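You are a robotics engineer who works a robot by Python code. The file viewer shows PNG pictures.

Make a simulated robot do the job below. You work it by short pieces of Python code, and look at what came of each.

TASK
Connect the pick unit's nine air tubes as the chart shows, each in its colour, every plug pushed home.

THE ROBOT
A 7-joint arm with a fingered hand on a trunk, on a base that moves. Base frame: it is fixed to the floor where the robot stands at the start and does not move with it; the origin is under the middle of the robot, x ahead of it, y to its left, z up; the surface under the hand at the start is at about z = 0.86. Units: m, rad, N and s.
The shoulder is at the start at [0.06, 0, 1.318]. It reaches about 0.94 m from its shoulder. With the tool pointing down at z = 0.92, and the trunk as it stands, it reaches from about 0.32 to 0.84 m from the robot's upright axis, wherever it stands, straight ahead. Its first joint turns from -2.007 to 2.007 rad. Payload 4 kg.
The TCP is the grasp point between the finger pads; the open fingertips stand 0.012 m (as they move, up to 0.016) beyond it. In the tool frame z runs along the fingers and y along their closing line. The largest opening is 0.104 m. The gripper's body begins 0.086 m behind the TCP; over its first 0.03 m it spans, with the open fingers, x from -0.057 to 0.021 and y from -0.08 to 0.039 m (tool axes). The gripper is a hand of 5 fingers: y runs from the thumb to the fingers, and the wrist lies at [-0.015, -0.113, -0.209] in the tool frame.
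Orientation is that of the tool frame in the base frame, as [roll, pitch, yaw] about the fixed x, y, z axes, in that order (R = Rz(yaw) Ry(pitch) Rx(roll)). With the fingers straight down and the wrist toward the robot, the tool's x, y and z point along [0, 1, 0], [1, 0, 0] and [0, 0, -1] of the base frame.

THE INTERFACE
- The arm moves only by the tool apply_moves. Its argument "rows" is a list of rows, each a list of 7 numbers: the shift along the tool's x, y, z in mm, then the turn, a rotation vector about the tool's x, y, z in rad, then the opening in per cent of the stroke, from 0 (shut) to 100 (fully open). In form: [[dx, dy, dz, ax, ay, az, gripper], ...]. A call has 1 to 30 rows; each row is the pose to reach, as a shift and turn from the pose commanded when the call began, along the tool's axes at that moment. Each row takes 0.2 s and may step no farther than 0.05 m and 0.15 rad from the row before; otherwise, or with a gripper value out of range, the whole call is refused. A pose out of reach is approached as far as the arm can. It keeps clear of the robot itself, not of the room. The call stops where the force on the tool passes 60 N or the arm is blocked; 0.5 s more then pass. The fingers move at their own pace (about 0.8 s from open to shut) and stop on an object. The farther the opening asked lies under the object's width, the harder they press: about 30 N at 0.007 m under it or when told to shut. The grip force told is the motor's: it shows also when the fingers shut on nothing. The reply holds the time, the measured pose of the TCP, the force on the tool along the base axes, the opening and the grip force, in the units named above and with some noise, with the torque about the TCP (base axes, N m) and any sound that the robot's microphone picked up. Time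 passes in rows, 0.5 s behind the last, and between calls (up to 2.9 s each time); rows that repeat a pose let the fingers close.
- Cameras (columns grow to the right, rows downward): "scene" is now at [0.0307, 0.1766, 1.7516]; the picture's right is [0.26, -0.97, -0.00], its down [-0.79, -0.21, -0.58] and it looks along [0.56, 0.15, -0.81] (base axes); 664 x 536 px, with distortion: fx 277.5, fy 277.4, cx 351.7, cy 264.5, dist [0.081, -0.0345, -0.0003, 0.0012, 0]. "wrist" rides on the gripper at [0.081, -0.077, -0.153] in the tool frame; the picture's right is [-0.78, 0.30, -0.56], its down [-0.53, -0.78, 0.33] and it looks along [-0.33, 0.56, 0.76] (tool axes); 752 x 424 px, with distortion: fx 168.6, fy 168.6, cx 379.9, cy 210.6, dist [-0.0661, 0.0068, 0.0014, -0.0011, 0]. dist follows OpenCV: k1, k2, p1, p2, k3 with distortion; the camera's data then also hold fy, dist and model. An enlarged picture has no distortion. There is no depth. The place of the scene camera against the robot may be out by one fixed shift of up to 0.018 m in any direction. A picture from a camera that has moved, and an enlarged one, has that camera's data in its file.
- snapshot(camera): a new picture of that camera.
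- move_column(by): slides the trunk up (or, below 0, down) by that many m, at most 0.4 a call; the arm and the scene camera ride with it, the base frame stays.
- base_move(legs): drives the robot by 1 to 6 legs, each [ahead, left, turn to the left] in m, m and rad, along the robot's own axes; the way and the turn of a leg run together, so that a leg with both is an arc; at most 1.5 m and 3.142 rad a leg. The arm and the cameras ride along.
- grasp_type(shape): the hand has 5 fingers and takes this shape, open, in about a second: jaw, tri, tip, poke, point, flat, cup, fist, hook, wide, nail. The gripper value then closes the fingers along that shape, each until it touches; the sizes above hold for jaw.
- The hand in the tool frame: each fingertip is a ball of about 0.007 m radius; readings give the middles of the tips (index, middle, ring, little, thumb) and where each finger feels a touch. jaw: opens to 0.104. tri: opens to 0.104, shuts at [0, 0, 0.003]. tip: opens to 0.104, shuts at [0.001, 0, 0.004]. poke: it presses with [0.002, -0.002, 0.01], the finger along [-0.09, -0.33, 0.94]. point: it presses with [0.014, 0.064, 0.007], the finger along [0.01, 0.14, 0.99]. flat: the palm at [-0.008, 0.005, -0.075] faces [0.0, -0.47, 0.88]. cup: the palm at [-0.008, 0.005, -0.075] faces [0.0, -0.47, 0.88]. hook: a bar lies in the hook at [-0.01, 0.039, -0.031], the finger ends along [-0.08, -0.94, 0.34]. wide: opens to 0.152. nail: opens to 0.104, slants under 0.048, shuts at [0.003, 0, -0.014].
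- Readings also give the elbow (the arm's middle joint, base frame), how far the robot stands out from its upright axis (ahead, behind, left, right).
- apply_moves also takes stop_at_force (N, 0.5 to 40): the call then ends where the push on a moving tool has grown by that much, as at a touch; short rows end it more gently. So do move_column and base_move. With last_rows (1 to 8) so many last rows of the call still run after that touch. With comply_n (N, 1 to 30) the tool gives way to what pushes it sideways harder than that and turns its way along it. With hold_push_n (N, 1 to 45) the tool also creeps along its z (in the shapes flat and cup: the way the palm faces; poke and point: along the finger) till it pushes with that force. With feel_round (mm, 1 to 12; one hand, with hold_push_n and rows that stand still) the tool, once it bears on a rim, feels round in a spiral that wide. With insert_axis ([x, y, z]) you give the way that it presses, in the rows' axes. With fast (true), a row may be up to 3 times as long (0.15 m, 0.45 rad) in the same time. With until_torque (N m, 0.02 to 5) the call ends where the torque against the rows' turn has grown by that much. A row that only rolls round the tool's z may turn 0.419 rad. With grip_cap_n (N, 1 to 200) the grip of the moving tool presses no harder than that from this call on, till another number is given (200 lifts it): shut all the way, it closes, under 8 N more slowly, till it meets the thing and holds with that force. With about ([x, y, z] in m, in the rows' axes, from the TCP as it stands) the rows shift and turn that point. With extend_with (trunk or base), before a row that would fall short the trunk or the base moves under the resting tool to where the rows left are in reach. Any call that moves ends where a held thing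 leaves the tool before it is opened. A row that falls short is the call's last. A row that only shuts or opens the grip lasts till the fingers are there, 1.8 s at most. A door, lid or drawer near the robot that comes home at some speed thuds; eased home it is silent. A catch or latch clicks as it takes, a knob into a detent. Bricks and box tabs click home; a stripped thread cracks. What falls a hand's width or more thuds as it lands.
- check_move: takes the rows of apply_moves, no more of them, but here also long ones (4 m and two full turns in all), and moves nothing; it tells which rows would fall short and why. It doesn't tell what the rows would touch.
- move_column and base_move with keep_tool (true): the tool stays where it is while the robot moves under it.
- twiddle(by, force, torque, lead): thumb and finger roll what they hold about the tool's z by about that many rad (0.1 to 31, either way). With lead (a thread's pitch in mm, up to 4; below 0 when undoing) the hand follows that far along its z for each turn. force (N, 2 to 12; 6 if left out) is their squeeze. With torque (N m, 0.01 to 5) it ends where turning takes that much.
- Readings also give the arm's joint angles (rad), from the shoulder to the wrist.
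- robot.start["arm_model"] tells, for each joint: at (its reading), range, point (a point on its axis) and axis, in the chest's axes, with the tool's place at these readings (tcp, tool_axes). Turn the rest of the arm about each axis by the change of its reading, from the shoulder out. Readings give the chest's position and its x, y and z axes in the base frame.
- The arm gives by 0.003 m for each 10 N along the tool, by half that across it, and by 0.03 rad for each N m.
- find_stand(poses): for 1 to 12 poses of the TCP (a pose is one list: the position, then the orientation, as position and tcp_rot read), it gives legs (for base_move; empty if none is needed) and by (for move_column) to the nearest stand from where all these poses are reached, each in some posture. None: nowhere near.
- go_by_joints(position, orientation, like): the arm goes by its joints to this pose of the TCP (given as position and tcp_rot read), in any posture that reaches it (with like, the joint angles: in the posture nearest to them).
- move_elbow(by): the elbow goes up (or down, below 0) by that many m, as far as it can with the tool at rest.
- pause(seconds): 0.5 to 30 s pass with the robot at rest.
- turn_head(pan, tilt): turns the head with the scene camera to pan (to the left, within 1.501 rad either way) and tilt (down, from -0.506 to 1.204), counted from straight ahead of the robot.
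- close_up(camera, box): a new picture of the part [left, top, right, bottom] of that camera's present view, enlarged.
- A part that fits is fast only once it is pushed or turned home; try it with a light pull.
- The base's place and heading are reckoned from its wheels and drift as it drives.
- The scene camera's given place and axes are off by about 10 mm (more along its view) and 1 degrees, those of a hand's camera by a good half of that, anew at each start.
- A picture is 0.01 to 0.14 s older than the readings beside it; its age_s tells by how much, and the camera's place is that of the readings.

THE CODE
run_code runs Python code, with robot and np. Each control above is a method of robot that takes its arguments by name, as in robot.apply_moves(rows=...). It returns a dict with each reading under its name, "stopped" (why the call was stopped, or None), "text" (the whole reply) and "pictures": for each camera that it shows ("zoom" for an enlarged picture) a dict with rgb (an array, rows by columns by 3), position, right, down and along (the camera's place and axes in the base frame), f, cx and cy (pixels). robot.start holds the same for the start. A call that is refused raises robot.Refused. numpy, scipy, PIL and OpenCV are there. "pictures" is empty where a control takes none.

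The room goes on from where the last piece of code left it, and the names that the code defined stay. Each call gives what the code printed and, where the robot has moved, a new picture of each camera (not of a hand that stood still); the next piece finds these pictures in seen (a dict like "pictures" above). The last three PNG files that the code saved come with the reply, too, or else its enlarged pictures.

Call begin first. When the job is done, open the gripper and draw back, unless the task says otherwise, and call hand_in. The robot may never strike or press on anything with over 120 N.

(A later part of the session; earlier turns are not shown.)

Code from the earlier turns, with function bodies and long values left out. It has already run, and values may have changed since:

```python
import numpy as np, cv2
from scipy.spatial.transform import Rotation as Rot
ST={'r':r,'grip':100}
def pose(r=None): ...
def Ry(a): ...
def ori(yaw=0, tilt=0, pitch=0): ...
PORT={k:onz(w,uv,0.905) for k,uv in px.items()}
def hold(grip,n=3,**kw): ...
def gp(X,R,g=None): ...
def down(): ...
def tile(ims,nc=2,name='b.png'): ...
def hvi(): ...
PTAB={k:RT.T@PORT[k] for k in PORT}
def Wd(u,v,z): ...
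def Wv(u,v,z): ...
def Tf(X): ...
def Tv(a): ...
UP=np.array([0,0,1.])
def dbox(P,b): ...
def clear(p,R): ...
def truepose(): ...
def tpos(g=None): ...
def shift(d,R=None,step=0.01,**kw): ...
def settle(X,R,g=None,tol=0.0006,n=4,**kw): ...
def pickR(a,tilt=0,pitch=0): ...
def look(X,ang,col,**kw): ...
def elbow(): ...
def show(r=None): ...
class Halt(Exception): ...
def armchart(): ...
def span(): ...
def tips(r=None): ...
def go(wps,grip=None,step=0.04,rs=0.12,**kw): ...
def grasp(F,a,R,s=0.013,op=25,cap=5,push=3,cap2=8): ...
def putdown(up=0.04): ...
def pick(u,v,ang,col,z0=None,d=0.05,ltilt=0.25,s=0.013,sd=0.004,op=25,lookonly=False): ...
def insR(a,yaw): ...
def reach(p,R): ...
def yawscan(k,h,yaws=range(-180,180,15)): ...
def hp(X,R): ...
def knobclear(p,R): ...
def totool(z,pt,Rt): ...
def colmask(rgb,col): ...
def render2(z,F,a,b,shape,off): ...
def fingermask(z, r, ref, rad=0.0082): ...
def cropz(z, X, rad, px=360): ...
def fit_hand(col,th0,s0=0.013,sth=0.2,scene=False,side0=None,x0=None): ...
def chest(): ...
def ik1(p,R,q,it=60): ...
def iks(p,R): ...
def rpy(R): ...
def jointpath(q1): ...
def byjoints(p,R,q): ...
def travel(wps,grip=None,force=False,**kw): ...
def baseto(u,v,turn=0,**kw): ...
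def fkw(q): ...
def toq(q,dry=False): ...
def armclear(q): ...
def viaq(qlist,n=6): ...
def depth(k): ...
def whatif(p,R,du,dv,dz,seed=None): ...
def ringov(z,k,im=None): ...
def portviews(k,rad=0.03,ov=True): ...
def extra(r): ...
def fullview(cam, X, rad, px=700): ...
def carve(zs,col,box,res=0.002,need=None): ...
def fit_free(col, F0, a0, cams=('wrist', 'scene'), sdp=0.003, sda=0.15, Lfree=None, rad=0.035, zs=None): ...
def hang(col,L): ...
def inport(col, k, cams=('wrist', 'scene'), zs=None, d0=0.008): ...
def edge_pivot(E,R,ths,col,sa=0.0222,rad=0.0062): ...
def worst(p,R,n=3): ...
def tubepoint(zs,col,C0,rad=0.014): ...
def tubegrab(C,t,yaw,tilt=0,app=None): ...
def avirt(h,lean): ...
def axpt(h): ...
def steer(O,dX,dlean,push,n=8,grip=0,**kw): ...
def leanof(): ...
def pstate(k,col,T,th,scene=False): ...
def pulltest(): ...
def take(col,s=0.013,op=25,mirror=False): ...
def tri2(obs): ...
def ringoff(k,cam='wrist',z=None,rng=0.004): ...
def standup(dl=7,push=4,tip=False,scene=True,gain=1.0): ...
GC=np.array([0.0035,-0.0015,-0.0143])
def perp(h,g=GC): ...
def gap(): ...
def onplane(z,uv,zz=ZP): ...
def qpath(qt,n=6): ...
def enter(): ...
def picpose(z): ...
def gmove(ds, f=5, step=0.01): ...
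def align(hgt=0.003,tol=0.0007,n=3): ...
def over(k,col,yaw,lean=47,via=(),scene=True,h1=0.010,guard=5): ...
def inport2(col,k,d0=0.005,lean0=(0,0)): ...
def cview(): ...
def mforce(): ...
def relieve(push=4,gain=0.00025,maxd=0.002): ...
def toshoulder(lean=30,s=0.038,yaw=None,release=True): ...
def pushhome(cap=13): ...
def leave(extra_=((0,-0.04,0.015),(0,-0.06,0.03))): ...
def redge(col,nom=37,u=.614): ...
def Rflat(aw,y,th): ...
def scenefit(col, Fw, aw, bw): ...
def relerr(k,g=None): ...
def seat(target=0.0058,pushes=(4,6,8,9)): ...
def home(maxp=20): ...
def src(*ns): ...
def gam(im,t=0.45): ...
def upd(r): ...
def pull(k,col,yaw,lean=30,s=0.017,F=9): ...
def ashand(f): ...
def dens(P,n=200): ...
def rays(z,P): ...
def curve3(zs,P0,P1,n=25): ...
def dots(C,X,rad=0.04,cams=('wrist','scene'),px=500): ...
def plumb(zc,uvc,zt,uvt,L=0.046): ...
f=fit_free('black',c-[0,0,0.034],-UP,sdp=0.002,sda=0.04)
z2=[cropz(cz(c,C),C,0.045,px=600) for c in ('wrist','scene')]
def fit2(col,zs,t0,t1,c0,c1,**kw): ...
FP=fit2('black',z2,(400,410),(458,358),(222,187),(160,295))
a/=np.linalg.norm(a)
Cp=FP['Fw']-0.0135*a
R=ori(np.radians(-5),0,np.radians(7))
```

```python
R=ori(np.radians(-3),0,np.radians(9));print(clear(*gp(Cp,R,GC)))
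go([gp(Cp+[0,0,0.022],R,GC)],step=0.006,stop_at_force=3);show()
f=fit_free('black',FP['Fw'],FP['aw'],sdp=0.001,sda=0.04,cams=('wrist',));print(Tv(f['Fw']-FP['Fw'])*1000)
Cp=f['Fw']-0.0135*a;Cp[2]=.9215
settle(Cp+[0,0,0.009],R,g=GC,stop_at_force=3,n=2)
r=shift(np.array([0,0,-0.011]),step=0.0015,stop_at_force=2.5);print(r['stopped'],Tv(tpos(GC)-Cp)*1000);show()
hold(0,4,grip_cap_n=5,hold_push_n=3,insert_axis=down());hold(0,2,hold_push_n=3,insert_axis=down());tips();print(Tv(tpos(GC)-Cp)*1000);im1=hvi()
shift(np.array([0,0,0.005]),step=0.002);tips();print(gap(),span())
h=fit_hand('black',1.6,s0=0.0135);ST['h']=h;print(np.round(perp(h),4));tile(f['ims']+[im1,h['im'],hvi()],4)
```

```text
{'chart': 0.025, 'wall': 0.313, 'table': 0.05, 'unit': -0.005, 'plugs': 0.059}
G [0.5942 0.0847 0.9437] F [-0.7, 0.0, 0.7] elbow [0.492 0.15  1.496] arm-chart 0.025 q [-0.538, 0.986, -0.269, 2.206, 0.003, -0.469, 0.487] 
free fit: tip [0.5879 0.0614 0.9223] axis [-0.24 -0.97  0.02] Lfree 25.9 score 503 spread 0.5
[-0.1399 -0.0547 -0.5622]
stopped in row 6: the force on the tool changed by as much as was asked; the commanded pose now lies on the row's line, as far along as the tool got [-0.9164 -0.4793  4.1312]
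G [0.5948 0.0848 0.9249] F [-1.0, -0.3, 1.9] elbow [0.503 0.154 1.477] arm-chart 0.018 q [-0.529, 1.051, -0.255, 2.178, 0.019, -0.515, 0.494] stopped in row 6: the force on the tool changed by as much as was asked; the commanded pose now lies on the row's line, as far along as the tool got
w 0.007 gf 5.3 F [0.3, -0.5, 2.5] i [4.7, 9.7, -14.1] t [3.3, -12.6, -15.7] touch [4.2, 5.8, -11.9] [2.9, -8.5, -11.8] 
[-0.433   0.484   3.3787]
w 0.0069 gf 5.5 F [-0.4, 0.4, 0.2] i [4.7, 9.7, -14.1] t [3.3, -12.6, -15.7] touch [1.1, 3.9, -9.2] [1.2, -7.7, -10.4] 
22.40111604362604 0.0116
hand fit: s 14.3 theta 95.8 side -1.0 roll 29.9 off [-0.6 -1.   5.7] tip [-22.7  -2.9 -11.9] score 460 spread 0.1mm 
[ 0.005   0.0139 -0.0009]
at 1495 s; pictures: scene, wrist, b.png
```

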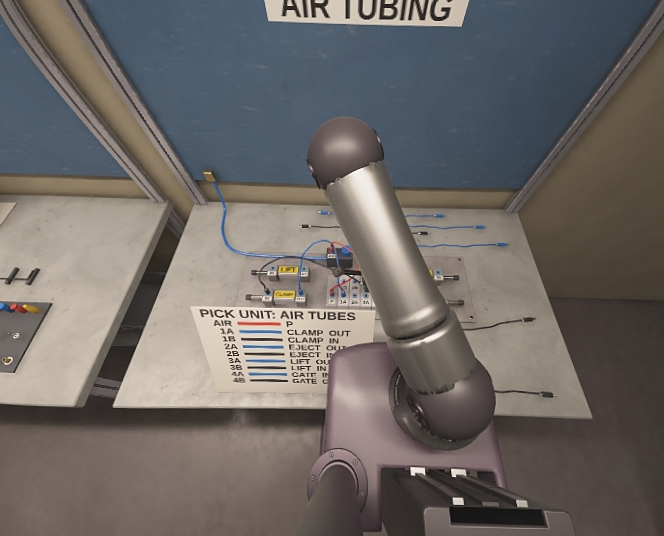

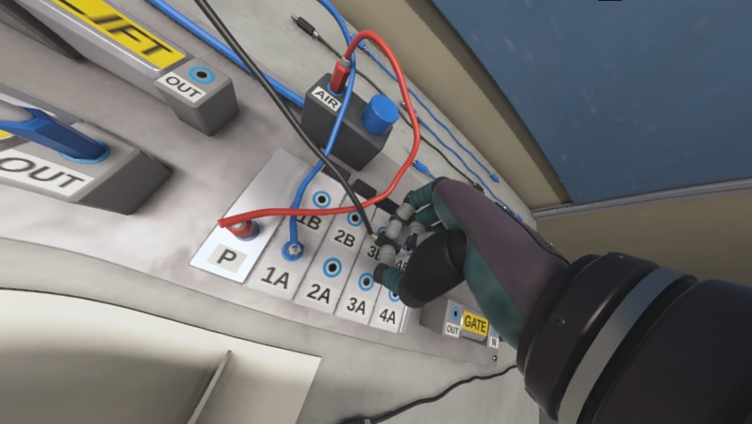

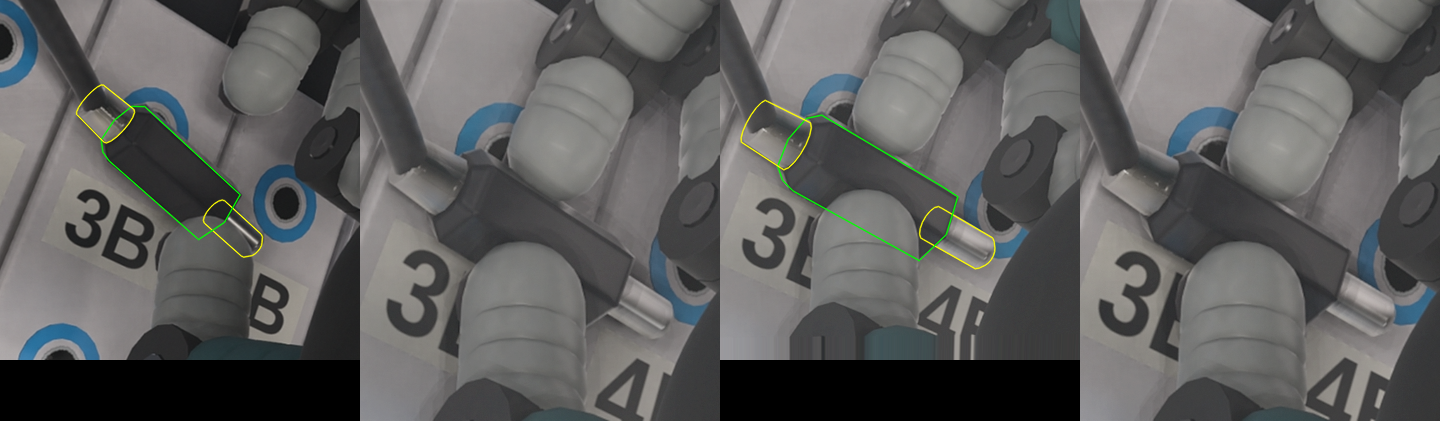

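```python
def rollflat(Xw,yaw,p0,p1,col,perp1=0.0,lean1=0,fmax=10,n=10):
    # Xw: where the plug's axis lies (world) when the plug rests on the surface
    h=ST['h'];O=axpt(h);R0=ori(np.radians(yaw),0,np.radians(p0))
    settle(Xw+[0,0,0.003],R0,g=O,stop_at_force=3,n=3)
    r=shift(np.array([0,0,-0.005]),step=0.001,stop_at_force=2);print('touch',(r['stopped'] or '')[:20],(Tv(tpos(O)-Xw)*1000).round(1));ims=[hvi()]
    pt,Rt=truepose();pm,Rm=pose();bias=(pm+Rm@O)-(pt+Rt@O);Rb=Rm@Rt.T
    O1=np.array([O[0],O[1],GC[2]+perp1])
    wps=[gp(Xw+bias,Rb@ori(np.radians(yaw),0,np.radians(p0+(p1-p0)*t))@Ry(np.radians(lean1*t)),O+(O1-O)*t) for t in np.linspace(0,1,n+1)[1:]]
    r=go(wps,step=0.003,stop_at_force=fmax);print((r['stopped'] or '')[:30],Tv(r['force']).round(1));tips();ims.append(hvi())
    return ims
gmove([(0,0,0.003)],f=3)
h=ST['h'];O=axpt(h)
go([gp(Wd(.6225,.072,.9205+.007),ori(0,0,np.radians(4)),O)],step=0.005,stop_at_force=3);show();print(span())
h=fit_hand('black',h['th'],s0=h['s']);ST['h']=h
off,scr=ringoff('B3');print(Tv(off))
ims=rollflat(Wd(.6225,.072,.9205),0,3,28,'black');show()
h=fit_hand('black',1.57,s0=h['s']);print(np.round(perp(h),4));tile(ims+[h['im']],4)
```

```text
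G [0.6248 0.0734 0.9318] F [0.1, -0.3, -0.2] elbow [0.512 0.143 1.474] arm-chart 0.032 q [-0.483, 1.061, -0.281, 2.149, -0.042, -0.592, 0.454] 
0.0118
hand fit: s 13.0 theta 111.3 side -1.2 roll 30.5 off [-1.  -0.3  2.5] tip [-21.3  -2.6 -20.9] score 407 spread 0.1mm 
ring B3 wrist off mm 0.7 -1.3 score 82.1
[ 0.0005 -0.001   0.0006]
touch stopped in row 3: th [ 0.4 -0.7  3.3]
stopped in row 6: the force on [-0.2  1.   2.4]
w 0.0072 gf 5.0 F [-0.7, 0.7, 2.4] i [3.6, 8.6, -13.5] t [3.0, -13.8, -15.3] touch [2.8, 3.9, -11.0] [1.6, -7.3, -10.4] 
G [0.6255 0.0731 0.925 ] F [-0.7, 0.7, 2.4] elbow [0.516 0.126 1.48 ] arm-chart 0.053 q [-0.428, 1.042, -0.246, 2.093, -0.103, -0.435, 0.464] stopped in row 6: the force on the tool changed by as much as was asked; the commanded pose now lies on the row's line, as far along as the tool got
hand fit: s 13.4 theta 91.0 side -0.3 roll 25.5 off [-0.1 -0.1  3.6] tip [-22.1  -2.8 -11.2] score 514 spread 0.5mm 
[ 0.0035  0.0136 -0.0012]
at 1503 s; pictures: scene, wrist, b.png
```

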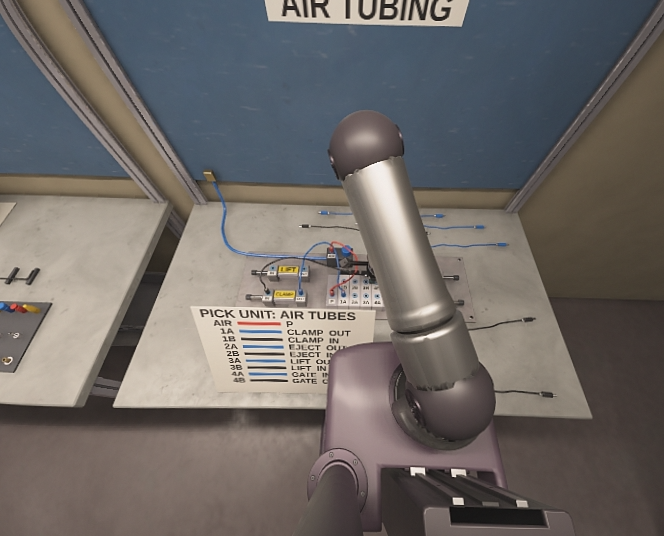

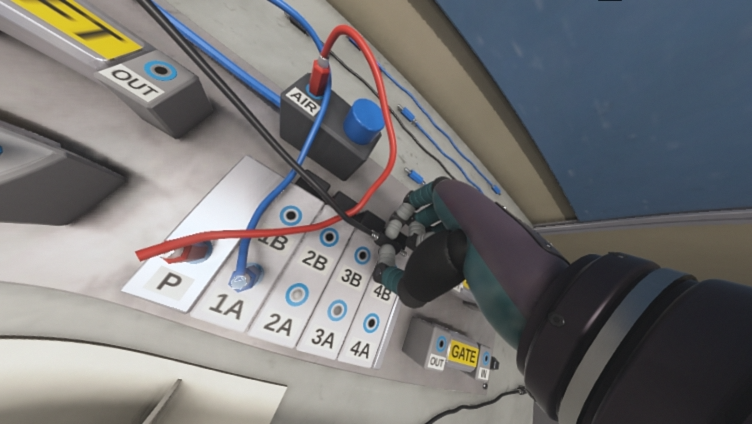

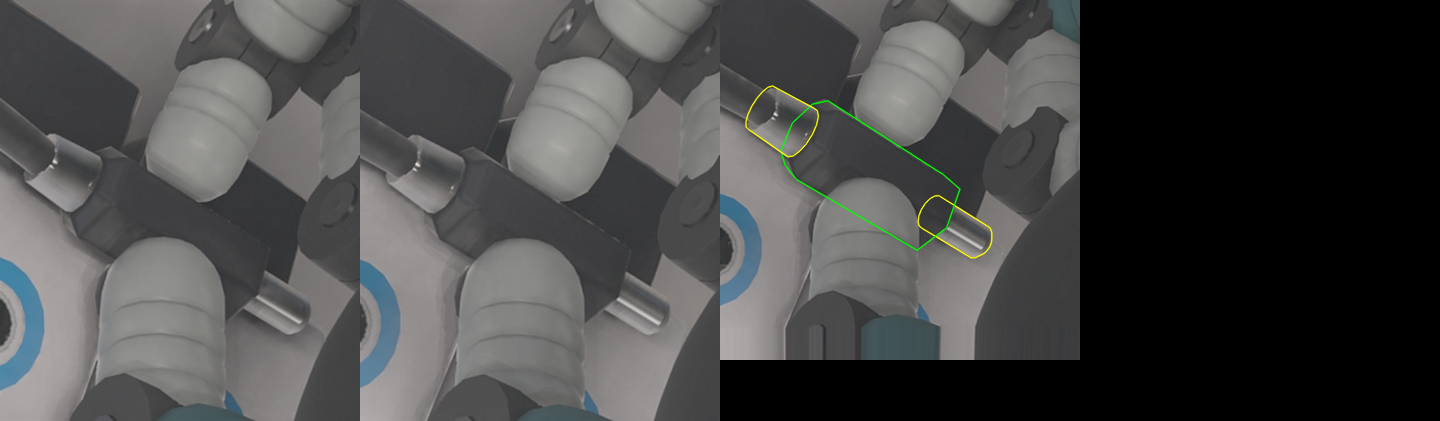

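```python
pt,Rt=truepose();print('axis pt',Tf(pt+Rt@axpt(h)),'a',Tv(Rt@h['a']).round(3),'b',Tv(Rt@h['b']).round(2),'y',Tv(Rt[:,1]).round(2))
f_=np.array(ST['r']['fingertips']);print('index',Tf(pt+Rt@f_[0]),'thumb',Tf(pt+Rt@f_[4]))
Fw,aw=pt+Rt@h['F'],Rt@h['a']
hold(16,3);tips();im0=hvi();shift(np.array([0,0,0.012]),step=0.004)
f=fit_free('black',Fw,aw,sdp=0.0015,sda=0.08,cams=('wrist',));print('F',Tf(f['Fw']),'a',Tv(f['aw']).round(3),'b',Tv(f['bw']).round(2));tile([im0,hvi()]+f['ims'],4)
```

```text
axis pt [0.6213 0.0723 0.9215] a [-0.01  -1.     0.026] b [0.58 0.02 0.82] y [ 0.99 -0.01 -0.17]
index [0.6329 0.0726 0.9223] thumb [0.6111 0.0722 0.9279]
w 0.0169 gf 0.1 F [0.1, -0.4, 0.5] i [2.7, 15.5, -14.3] t [2.6, -15.9, -15.1] touch None None 
free fit: tip [0.6223 0.0518 0.9224] axis [ 0.08 -1.    0.01] Lfree 22.1 score 425 spread 0.1
F [0.6214 0.0638 0.9222] a [ 0.08  -0.997  0.015] b [0.45 0.05 0.89]
at 1506 s; pictures: scene, wrist, b.png
```

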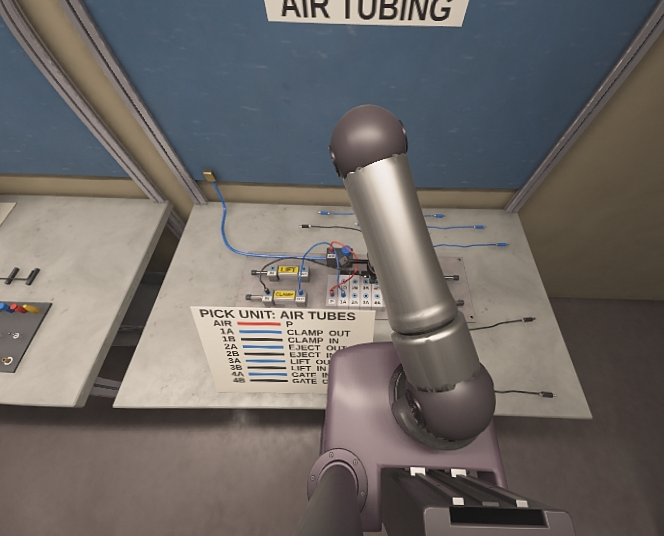

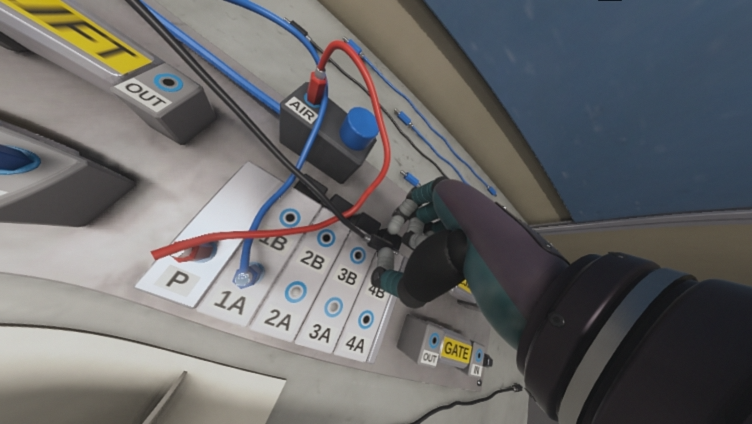

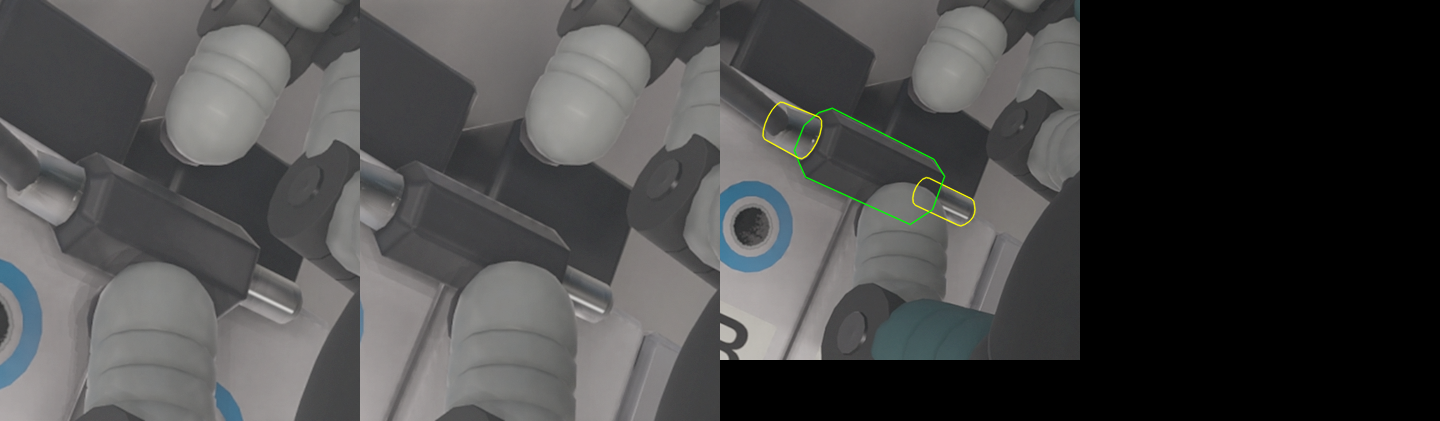

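```python
R=ori(np.radians(3),0,np.radians(26));Cp=Wd(.6222,.0765,.9220)
hold(14,2)
settle(Cp+[0,0,0.012],R,g=GC,stop_at_force=3,n=2);show()
settle(Cp+[0,0,0.004],R,g=GC,stop_at_force=3,n=2)
r=shift(np.array([0,0,-0.004]),step=0.001,stop_at_force=2);print((r['stopped'] or '')[:20],(Tv(tpos(GC)-Cp)*1000).round(1),Tv(r['force']).round(1));im0=hvi()
hold(0,4,grip_cap_n=8);hold(0,2);tips();print(gap());im1=hvi()
h=fit_hand('black',1.57,s0=0.013);print(np.round(perp(h),4));tile([im0,im1,h['im']],4)
```

```text
G [0.623  0.0754 0.9342] F [0.5, -0.1, 0.6] elbow [0.527 0.047 1.501] arm-chart 0.117 q [-0.164, 0.97, -0.007, 1.941, -0.323, 0.04, 0.428] 
stopped in row 4: th [-0.1 -1.1  2.7] [ 0.  -0.6 -0.4]
w 0.0079 gf 7.4 F [0.7, 0.4, 0.3] i [3.9, 11.5, -12.5] t [3.0, -11.6, -15.1] touch [1.2, 6.0, -9.7] [2.2, -6.6, -11.7] 
23.263275779648918
hand fit: s 14.1 theta 94.0 side 2.6 roll 54.1 off [-0.3 -0.3  4.3] tip [-22.9   0.8 -11.3] score 393 spread 0.7mm 
[0.0048 0.0142 0.0011]
at 1513 s; pictures: scene, wrist, b.png
```

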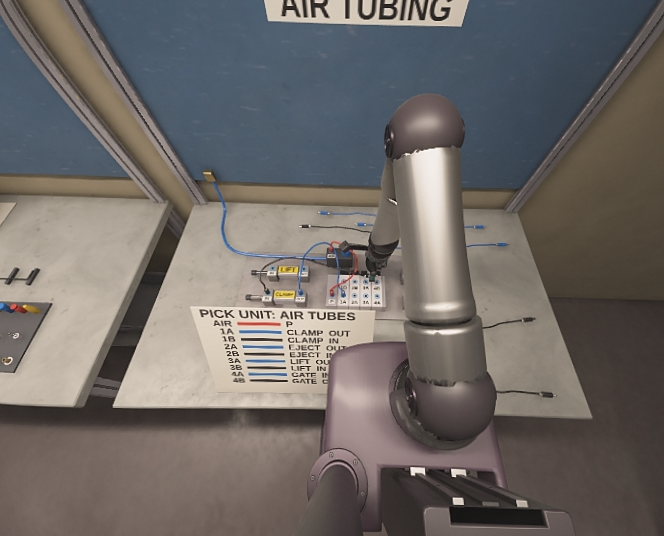

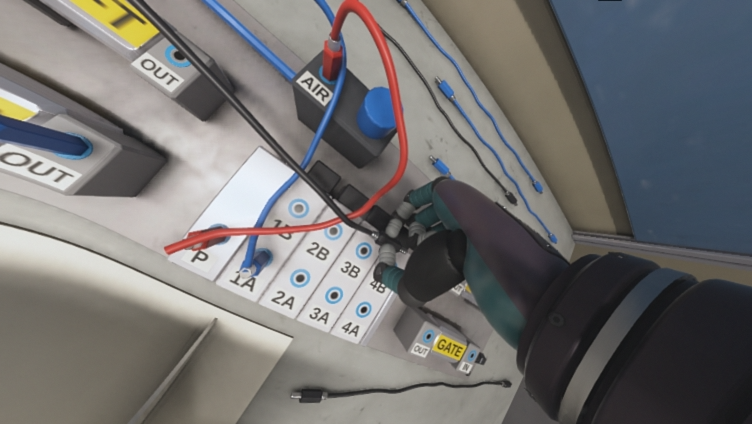

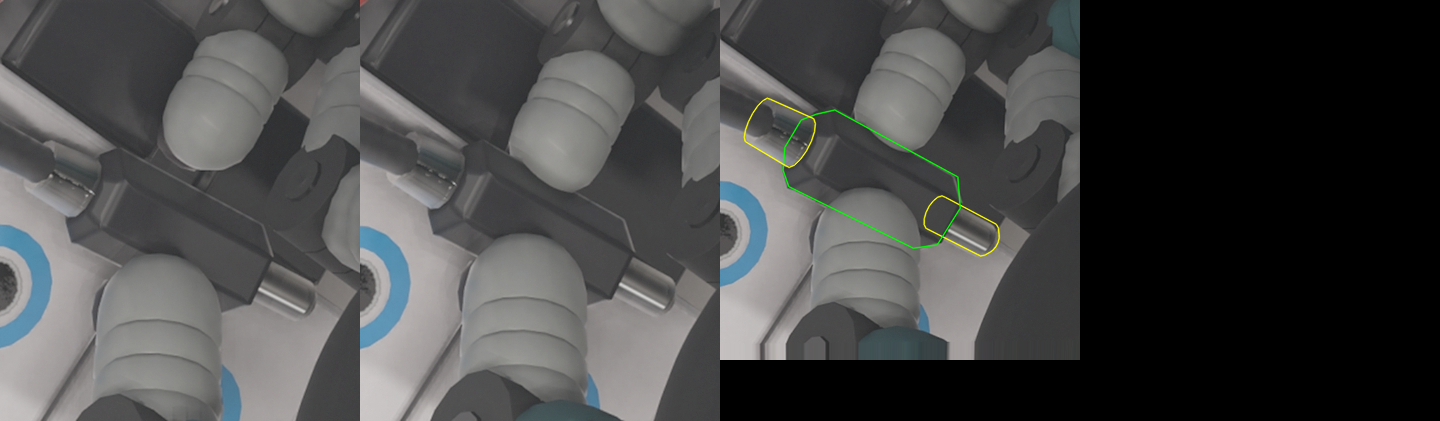

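```python
pt,Rt=truepose();Ow=pt+Rt@axpt(h);print('axis',Tf(Ow))
hold(11,3);print(gap())
R=ori(np.radians(3),0,np.radians(18));Cp=Wd(.6228,.0765,.9215)
settle(Cp+[0,0,0.003],R,g=GC,stop_at_force=3,n=2)
r=shift(np.array([0,0,-0.004]),step=0.001,stop_at_force=2.5);print((r['stopped'] or '')[:20],(Tv(tpos(GC)-Cp)*1000).round(1),Tv(r['force']).round(1));im0=hvi()
hold(0,4,grip_cap_n=8,hold_push_n=2,insert_axis=down());hold(0,2,hold_push_n=2,insert_axis=down());tips();print(gap(),(Tv(tpos(GC)-Cp)*1000).round(1));im1=hvi()
h=fit_hand('black',1.57,s0=0.013);print(np.round(perp(h),4));tile([im0,im1,h['im']],4)
```

```text
axis [0.6213 0.075  0.9201]
25.16366428006859
 [ 1.7 -0.3 -1.8] [-0.1  0.6  0.1]
w 0.0078 gf 7.9 F [0.2, -0.6, 2.1] i [4.5, 10.6, -13.4] t [1.6, -11.3, -14.4] touch [3.2, 6.0, -13.8] [2.7, -7.2, -15.2] 
22.11379659850384 [ 1.7 -0.7 -1.8]
hand fit: s 14.6 theta 94.3 side 3.7 roll 10.6 off [ 0.1  0.6 -0.4] tip [-23.3   2.  -16.3] score 503 spread 0.8mm 
[0.     0.015  0.0018]
at 1520 s; pictures: scene, wrist, b.png
```

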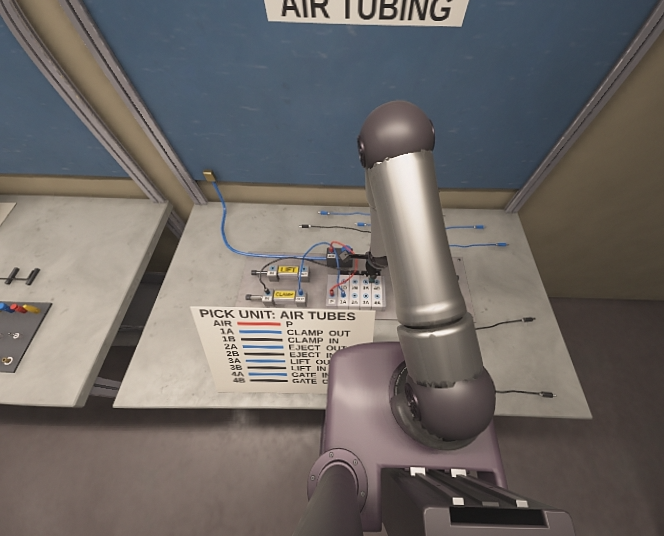

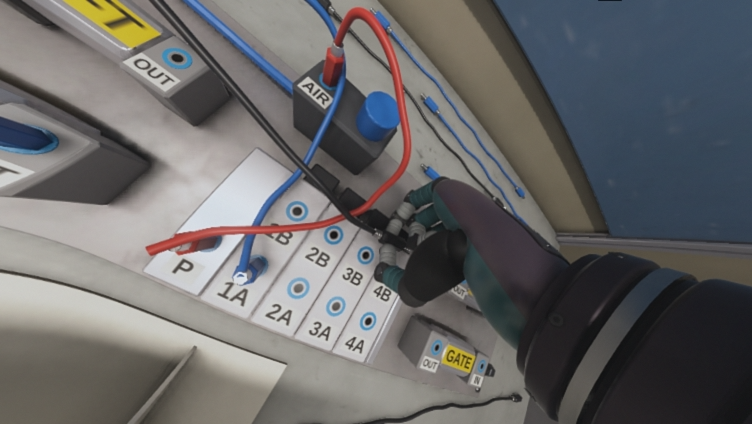

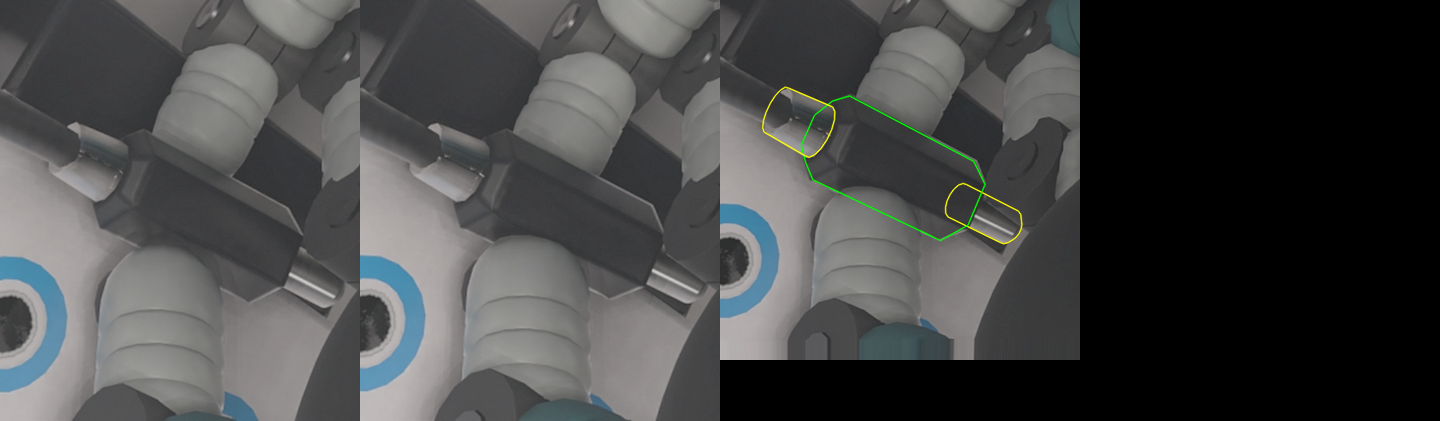

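```python
ST['h']=h
hold(0,3,grip_cap_n=12);gmove([(0,0,0.012)],f=4);tips()
h=fit_hand('black',h['th'],s0=h['s']);ST['h']=h;print(np.round(perp(h),4));ims=[h['im']]
R=ori(np.radians(5),np.radians(48));T=PORT['B4']
print(clear(*hp(T,R)),clear(*hp(T+[0,0,0.012],R)))
travel([hp(T+Wv(0.005,0,0.025),ori(np.radians(5),np.radians(25),np.radians(8))),hp(T+[0,0,0.010],R)],step=0.008,stop_at_force=4);tips();show()
h=fit_hand('black',h['th'],s0=h['s'],scene=True);ST['h']=h;print(np.round(perp(h),4));tile(ims+h['ims']+portviews('B4'),3)
```

```text
w 0.0073 gf 11.3 F [0.8, 0.5, -0.1] i [3.9, 10.1, -13.5] t [2.3, -12.3, -15.8] touch [4.1, 6.4, -14.5] [3.1, -6.5, -14.3] 
hand fit: s 13.9 theta 93.3 side 6.8 roll 11.0 off [ 0.2  1.2 -1. ] tip [-22.4   3.2 -17.2] score 474 spread 0.1mm 
[-0.0014  0.0144  0.0015]
{'chart': 0.071, 'wall': 0.314, 'table': 0.051, 'unit': 0.001, 'plugs': 0.081} {'chart': 0.069, 'wall': 0.314, 'table': 0.063, 'unit': 0.01, 'plugs': 0.081}
w 0.0067 gf 12.1 F [-0.5, 0.1, -0.3] i [3.9, 10.1, -13.5] t [2.4, -12.2, -15.5] touch [3.5, 6.6, -13.4] [4.6, -6.0, -14.9] 
G [0.5955 0.0717 0.9427] F [-0.5, 0.1, -0.3] elbow [ 0.51  -0.212  1.39 ] arm-chart 0.122 q [0.663, 1.323, 0.274, 2.053, -1.208, -0.799, 0.716] 
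hand fit: s 14.2 theta 91.9 side 4.7 roll 8.7 off [ 0.1  1.3 -0.4] tip [-22.8   2.4 -15.8] score 987 spread 0.7mm [-1.1  0.7]
[-0.0006  0.0145  0.0017]
at 1525 s; pictures: scene, wrist, b.png
```

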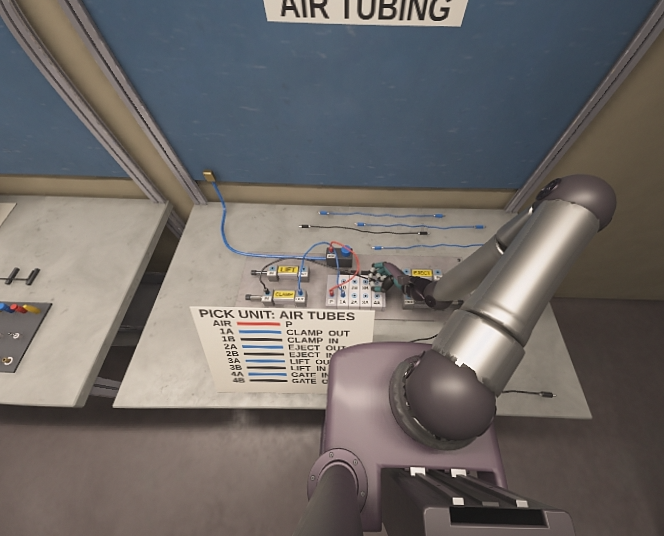

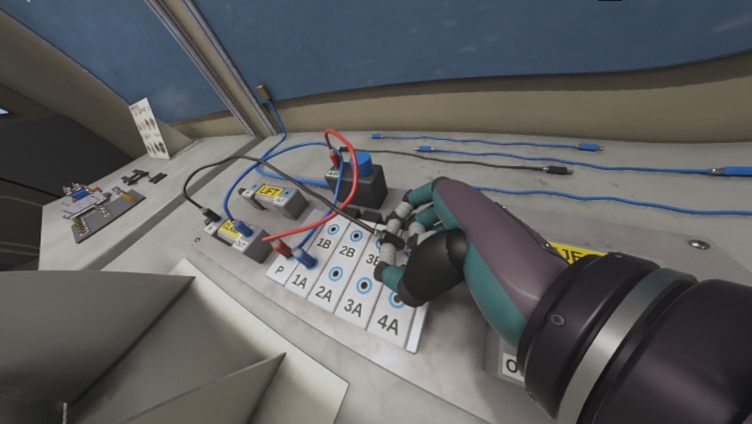

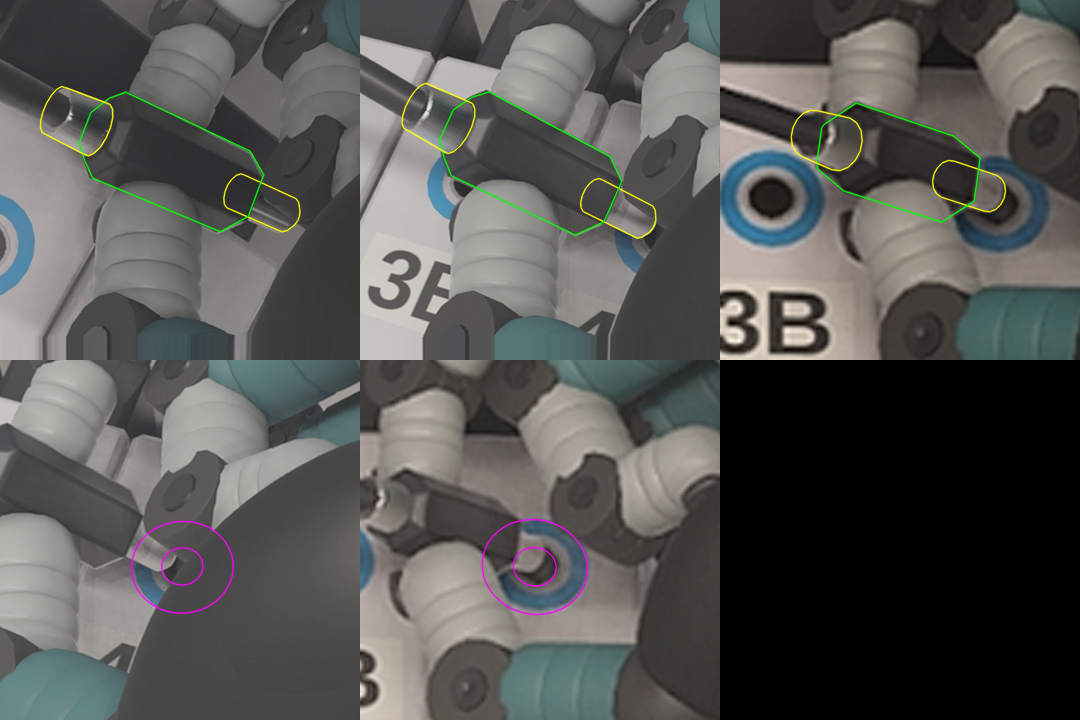

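```python
for k_ in ('A4','A3','B2'): o,s_=ringoff(k_)
off,_=ringoff('A3');ST.update(k='B4',col='black',off=off,T=PORT['B4']+off,yaw=5)
settle(PORT['B4']+off+Wv(0,0.0005,0.005),pose()[1],g=h['tip'],stop_at_force=3,n=2)
h=fit_hand('black',h['th'],s0=h['s'],scene=True);ST['h']=h
e,_=relerr('B4');print(Tv(e)*1000);tile(h['ims']+portviews('B4'),4)
```

```text
ring A4 wrist off mm -0.3 -0.3 score 36.8
ring A3 wrist off mm -0.3 -0.4 score 72.5
ring B2 wrist off mm -0.5 -0.4 score 85.7
ring A3 wrist off mm -0.3 -0.4 score 72.6
hand fit: s 14.6 theta 92.0 side -1.8 roll 7.9 off [-0.   1.  -0.3] tip [-21.7  -0.9 -16. ] score 1081 spread 1.4mm [0.2 0.8]
ring B4 wrist off mm 0.0 -1.2 score 3.4
ring B4 scene off mm 0.6 -1.3 score 20.8
  scene [-4.9  2.7  4. ] 481  wrist [-5.2  2.2  4.2]
[-4.9604  2.4978  4.0741]
at 1527 s; pictures: scene, wrist, b.png
```

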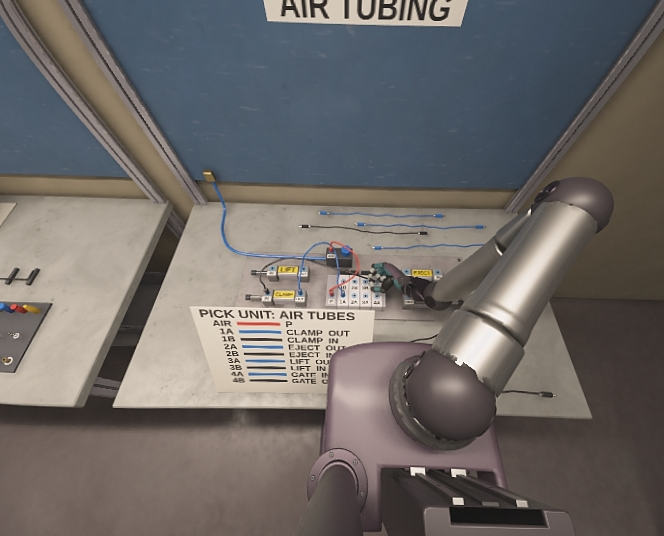

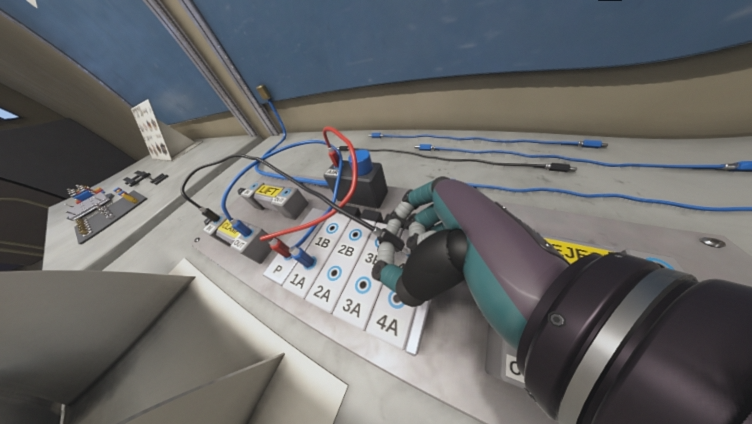

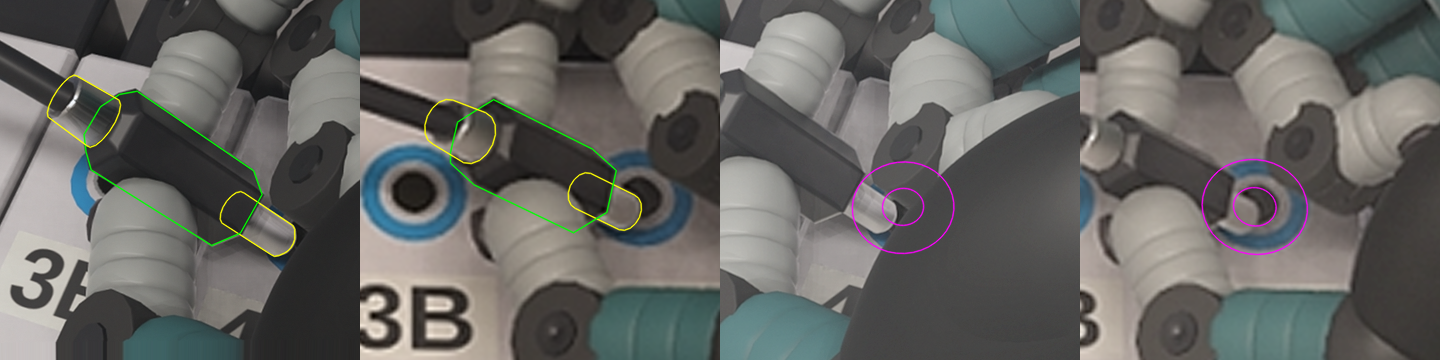

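```python
e=align(hgt=0.0035,n=2)
h=fit_hand('black',h['th'],s0=h['s'],scene=True);ST['h']=h
e=align(hgt=0.0035,n=1)
ims=portviews('B4')
r=shift(Wv(0,-0.0008,-0.002-e[2]),step=0.001,stop_at_force=2.5);print((r['stopped'] or '')[:20])
r=hold(0,3,hold_push_n=2,insert_axis=down())
h=fit_hand('black',h['th'],s0=h['s'],scene=True);ST['h']=h;e,_=relerr('B4');print(Tv(e)*1000,Tv(mforce()),clear(*pose()));tile(ims+h['ims']+portviews('B4'),4)
```

```text
ring B4 wrist off mm 0.0 -1.2 score 3.5
ring B4 scene off mm 0.6 -1.3 score 20.8
  scene [-4.9  2.7  4. ] 482  wrist [-5.2  2.2  4.2]
tip-ring [-5.   2.5  4.1]
ring B4 wrist off mm 1.0 -0.9 score 17.0
ring B4 scene off mm 0.1 -0.8 score 23.6
  scene [ 1.1 -0.   3.7] 458  wrist [0.8 0.3 3.9]
tip-ring [0.8 0.1 4.1]
ring B4 wrist off mm 0.7 -1.0 score 15.2
ring B4 scene off mm 0.1 -0.9 score 25.6
  scene [ 0.4 -0.1  3. ] 451  wrist [-0.1  0.5  3. ]
tip-ring [ 0.3 -0.1  3.1]
hand fit: s 13.7 theta 92.2 side -0.6 roll 10.0 off [ 0.   0.8 -1.4] tip [-21.5  -0.9 -17.1] score 1052 spread 1.6mm [0.3 0. ]
ring B4 wrist off mm 0.7 -1.0 score 15.3
ring B4 scene off mm 0.1 -0.9 score 25.6
  scene [ 0.5 -0.1  3.8] 457  wrist [-0.1 -0.3  3.9]
tip-ring [ 0.4 -0.2  4. ]
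stopped in row 7: th
hand fit: s 14.3 theta 92.2 side -0.7 roll 10.4 off [-0.   1.5 -0.4] tip [-22.1  -0.3 -16.1] score 993 spread 1.3mm [-0.4  0.9]
ring B4 wrist off mm -0.6 -0.7 score 16.3
ring B4 scene off mm 0.4 -1.0 score 26.0
  scene [ 0.2 -1.5 -1.4] 424  wrist [-0.1 -1.4 -1.4]
[-0.0592 -1.4902 -1.3145] [0.372  0.3483 1.3   ] {'chart': 0.079, 'wall': 0.309, 'table': 0.049, 'unit': 0.002, 'plugs': 0.087}
at 1531 s; pictures: scene, wrist, b.png
```

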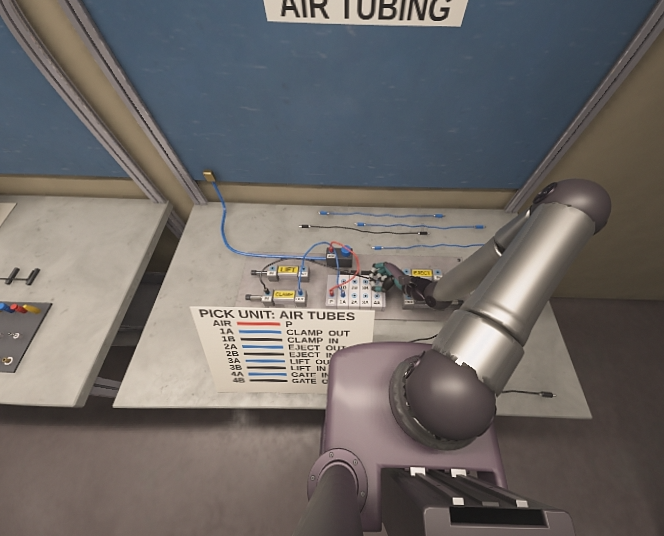

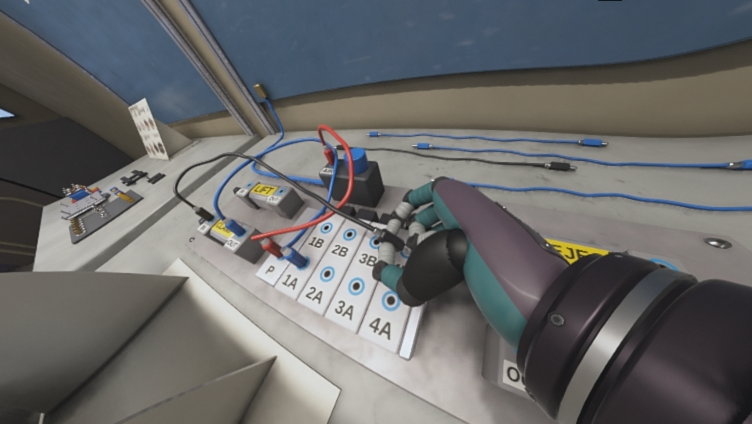

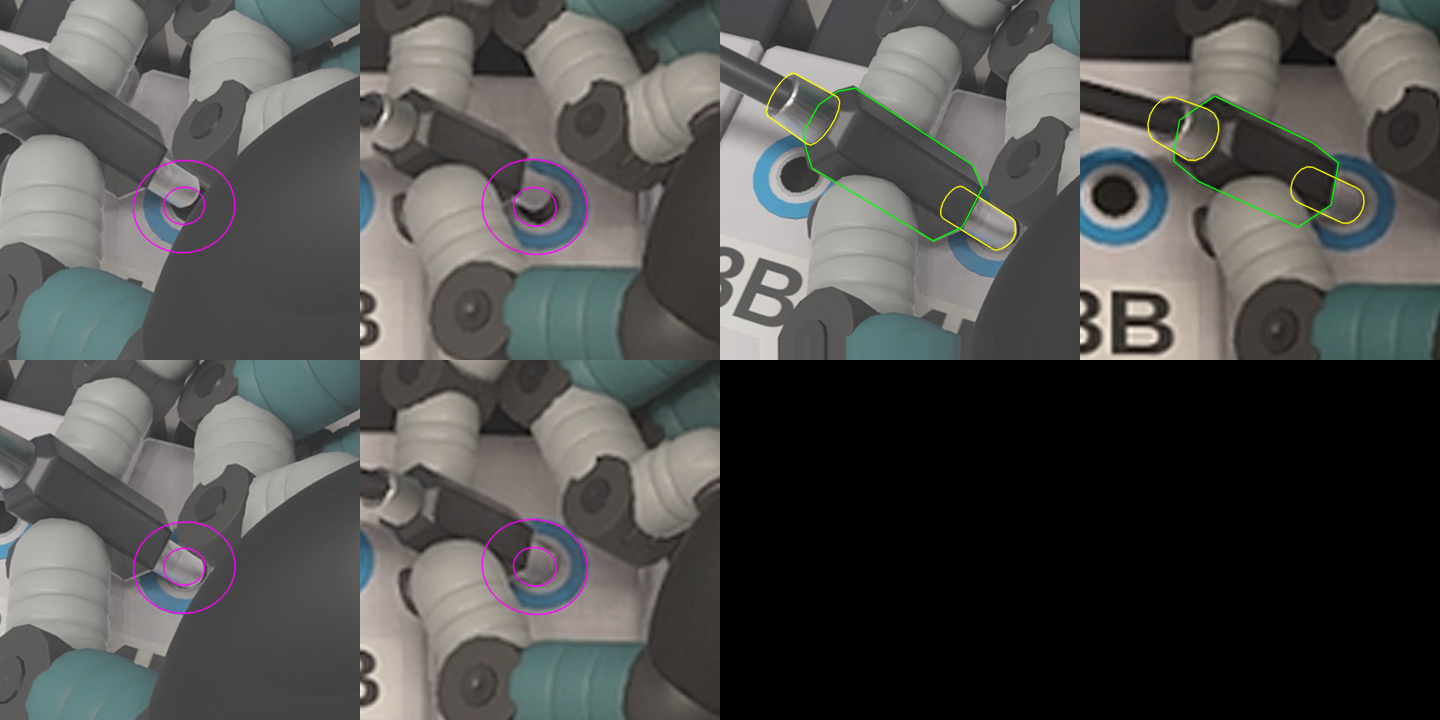

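```python
def arc(dth,push=3,n=8,dlean=0):
    # swing the pinch about the tip (in the mouth), toward upright, by dth degrees
    h=ST['h'];pt,Rt=truepose();O=axpt(h);w=Rt@(O-h['tip']);ax=np.cross(w,UP);ang=np.arccos(w@UP/np.linalg.norm(w));ax/=np.linalg.norm(ax);d=min(np.radians(dth),ang)
    p,R=pose();rows=[]
    for i in range(1,n+1):
        dd=R.T@(Rot.from_rotvec(ax*d*i/n).apply(w)-w)*1000;rows.append([*dd.tolist(),0,float(-np.radians(dlean)*i/n),0,0])
    r=upd(robot.apply_moves(rows=rows+[rows[-1]],about=O.tolist(),hold_push_n=push,insert_axis=down()));print(r['stopped'],Tv(r['force']).round(1),'gap %.1f'%gap())
    if not span(): raise Halt('lost')
    return pstate(ST['k'],ST['col'],ST['T'],h['th']-d*0.8-np.radians(dlean),scene=True)
h=arc(18,push=3);print(np.round(perp(h),4));tile(h['ims']+portviews('B4'),4)
```

```text
None [0.7 6.2 3.4] gap 21.1
hand fit: s 13.9 theta 84.7 side 2.9 roll 9.5 off [-0.   1.  -0.6] tip [-22.    0.9 -13. ] score 952 spread 0.2mm [-0.4  1.2]
 lean 48.3 plug axis [ 0.105 -0.586 -0.804] incl 36.5 tip-T [ 0.5 -3.  -1.3] O-T [-2.2 12.1 19.6] F [0.7 6.2 3.4] unit 0.004
[-0.0011  0.0136  0.0011]
at 1533 s; pictures: scene, wrist, b.png
```

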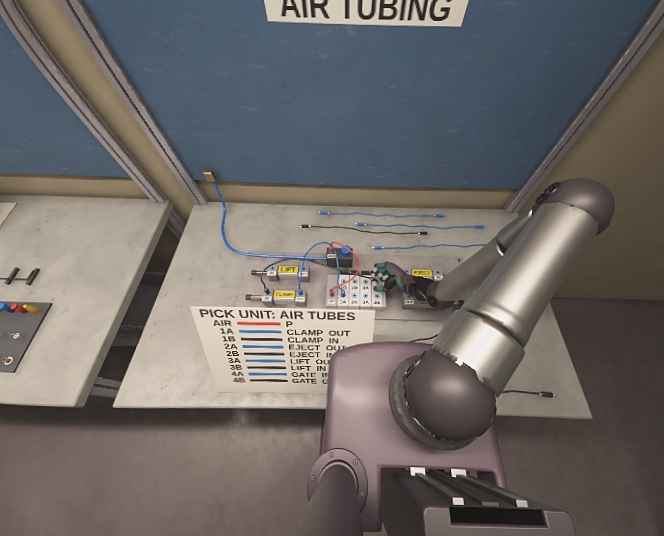

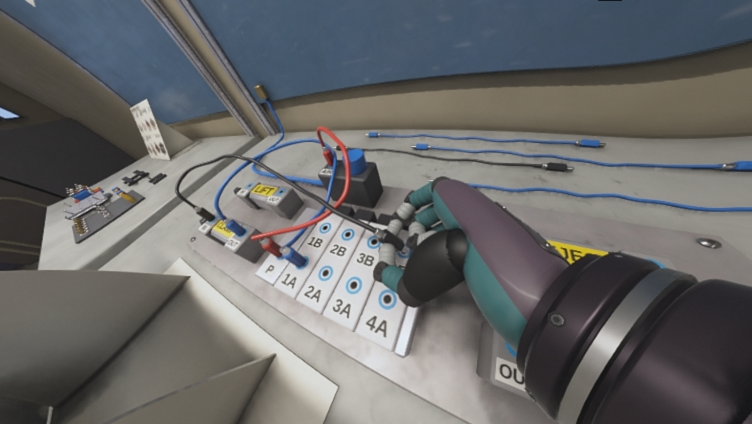

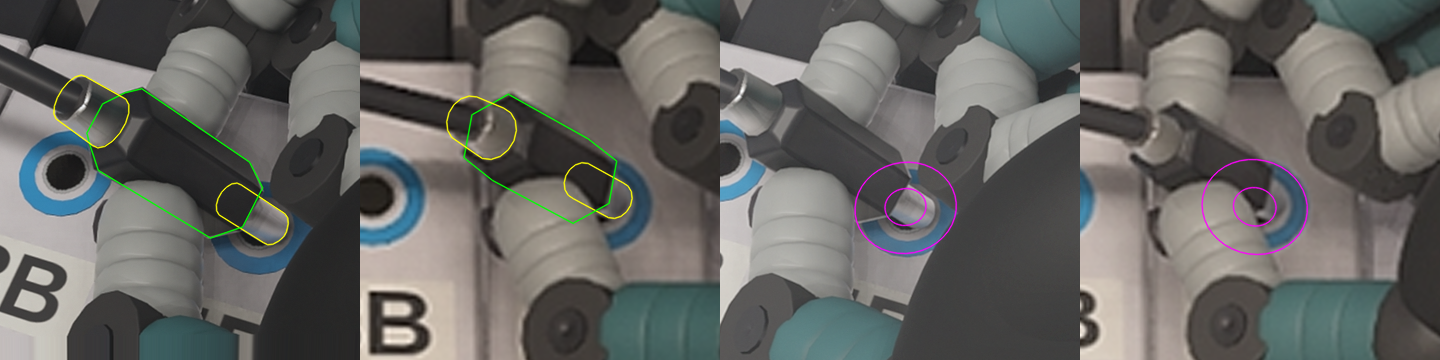

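```python
h=arc(18,push=3);print(np.round(perp(h),4));ims=h['ims']
if h['s']>0.011: h=arc(18,push=3);print(np.round(perp(h),4));ims=ims+h['ims']
tile(ims+portviews('B4'),4)
```

```text
None [-0.4  3.5  2.8] gap 23.2
hand fit: s 13.1 theta 79.6 side 3.4 roll 7.4 off [-0.1  0.3 -0.9] tip [-20.5   0.7 -11.7] score 872 spread 1.1mm [ 0.2 -1.7]
 lean 48.2 plug axis [ 0.106 -0.512 -0.852] incl 31.5 tip-T [  4.  -12.1   1.9] O-T [ 1.3  0.7 23.2] F [-0.4  3.5  2.8] unit 0.007
[-0.0017  0.0121  0.0008]
None [-0.7  1.4  1.5] gap 22.4
hand fit: s 13.1 theta 84.0 side -0.9 roll 8.6 off [-0.1  0.3 -0.9] tip [-21.6  -0.6 -13.1] score 981 spread 0.2mm [0.  0.1]
 lean 48.1 plug axis [ 0.035 -0.585 -0.81 ] incl 35.9 tip-T [  2.8 -20.3   1. ] O-T [ 1.9 -5.6 21.3] F [-0.7  1.4  1.5] unit 0.011
[-0.0014  0.0131  0.0013]
at 1538 s; pictures: scene, wrist, b.png
```

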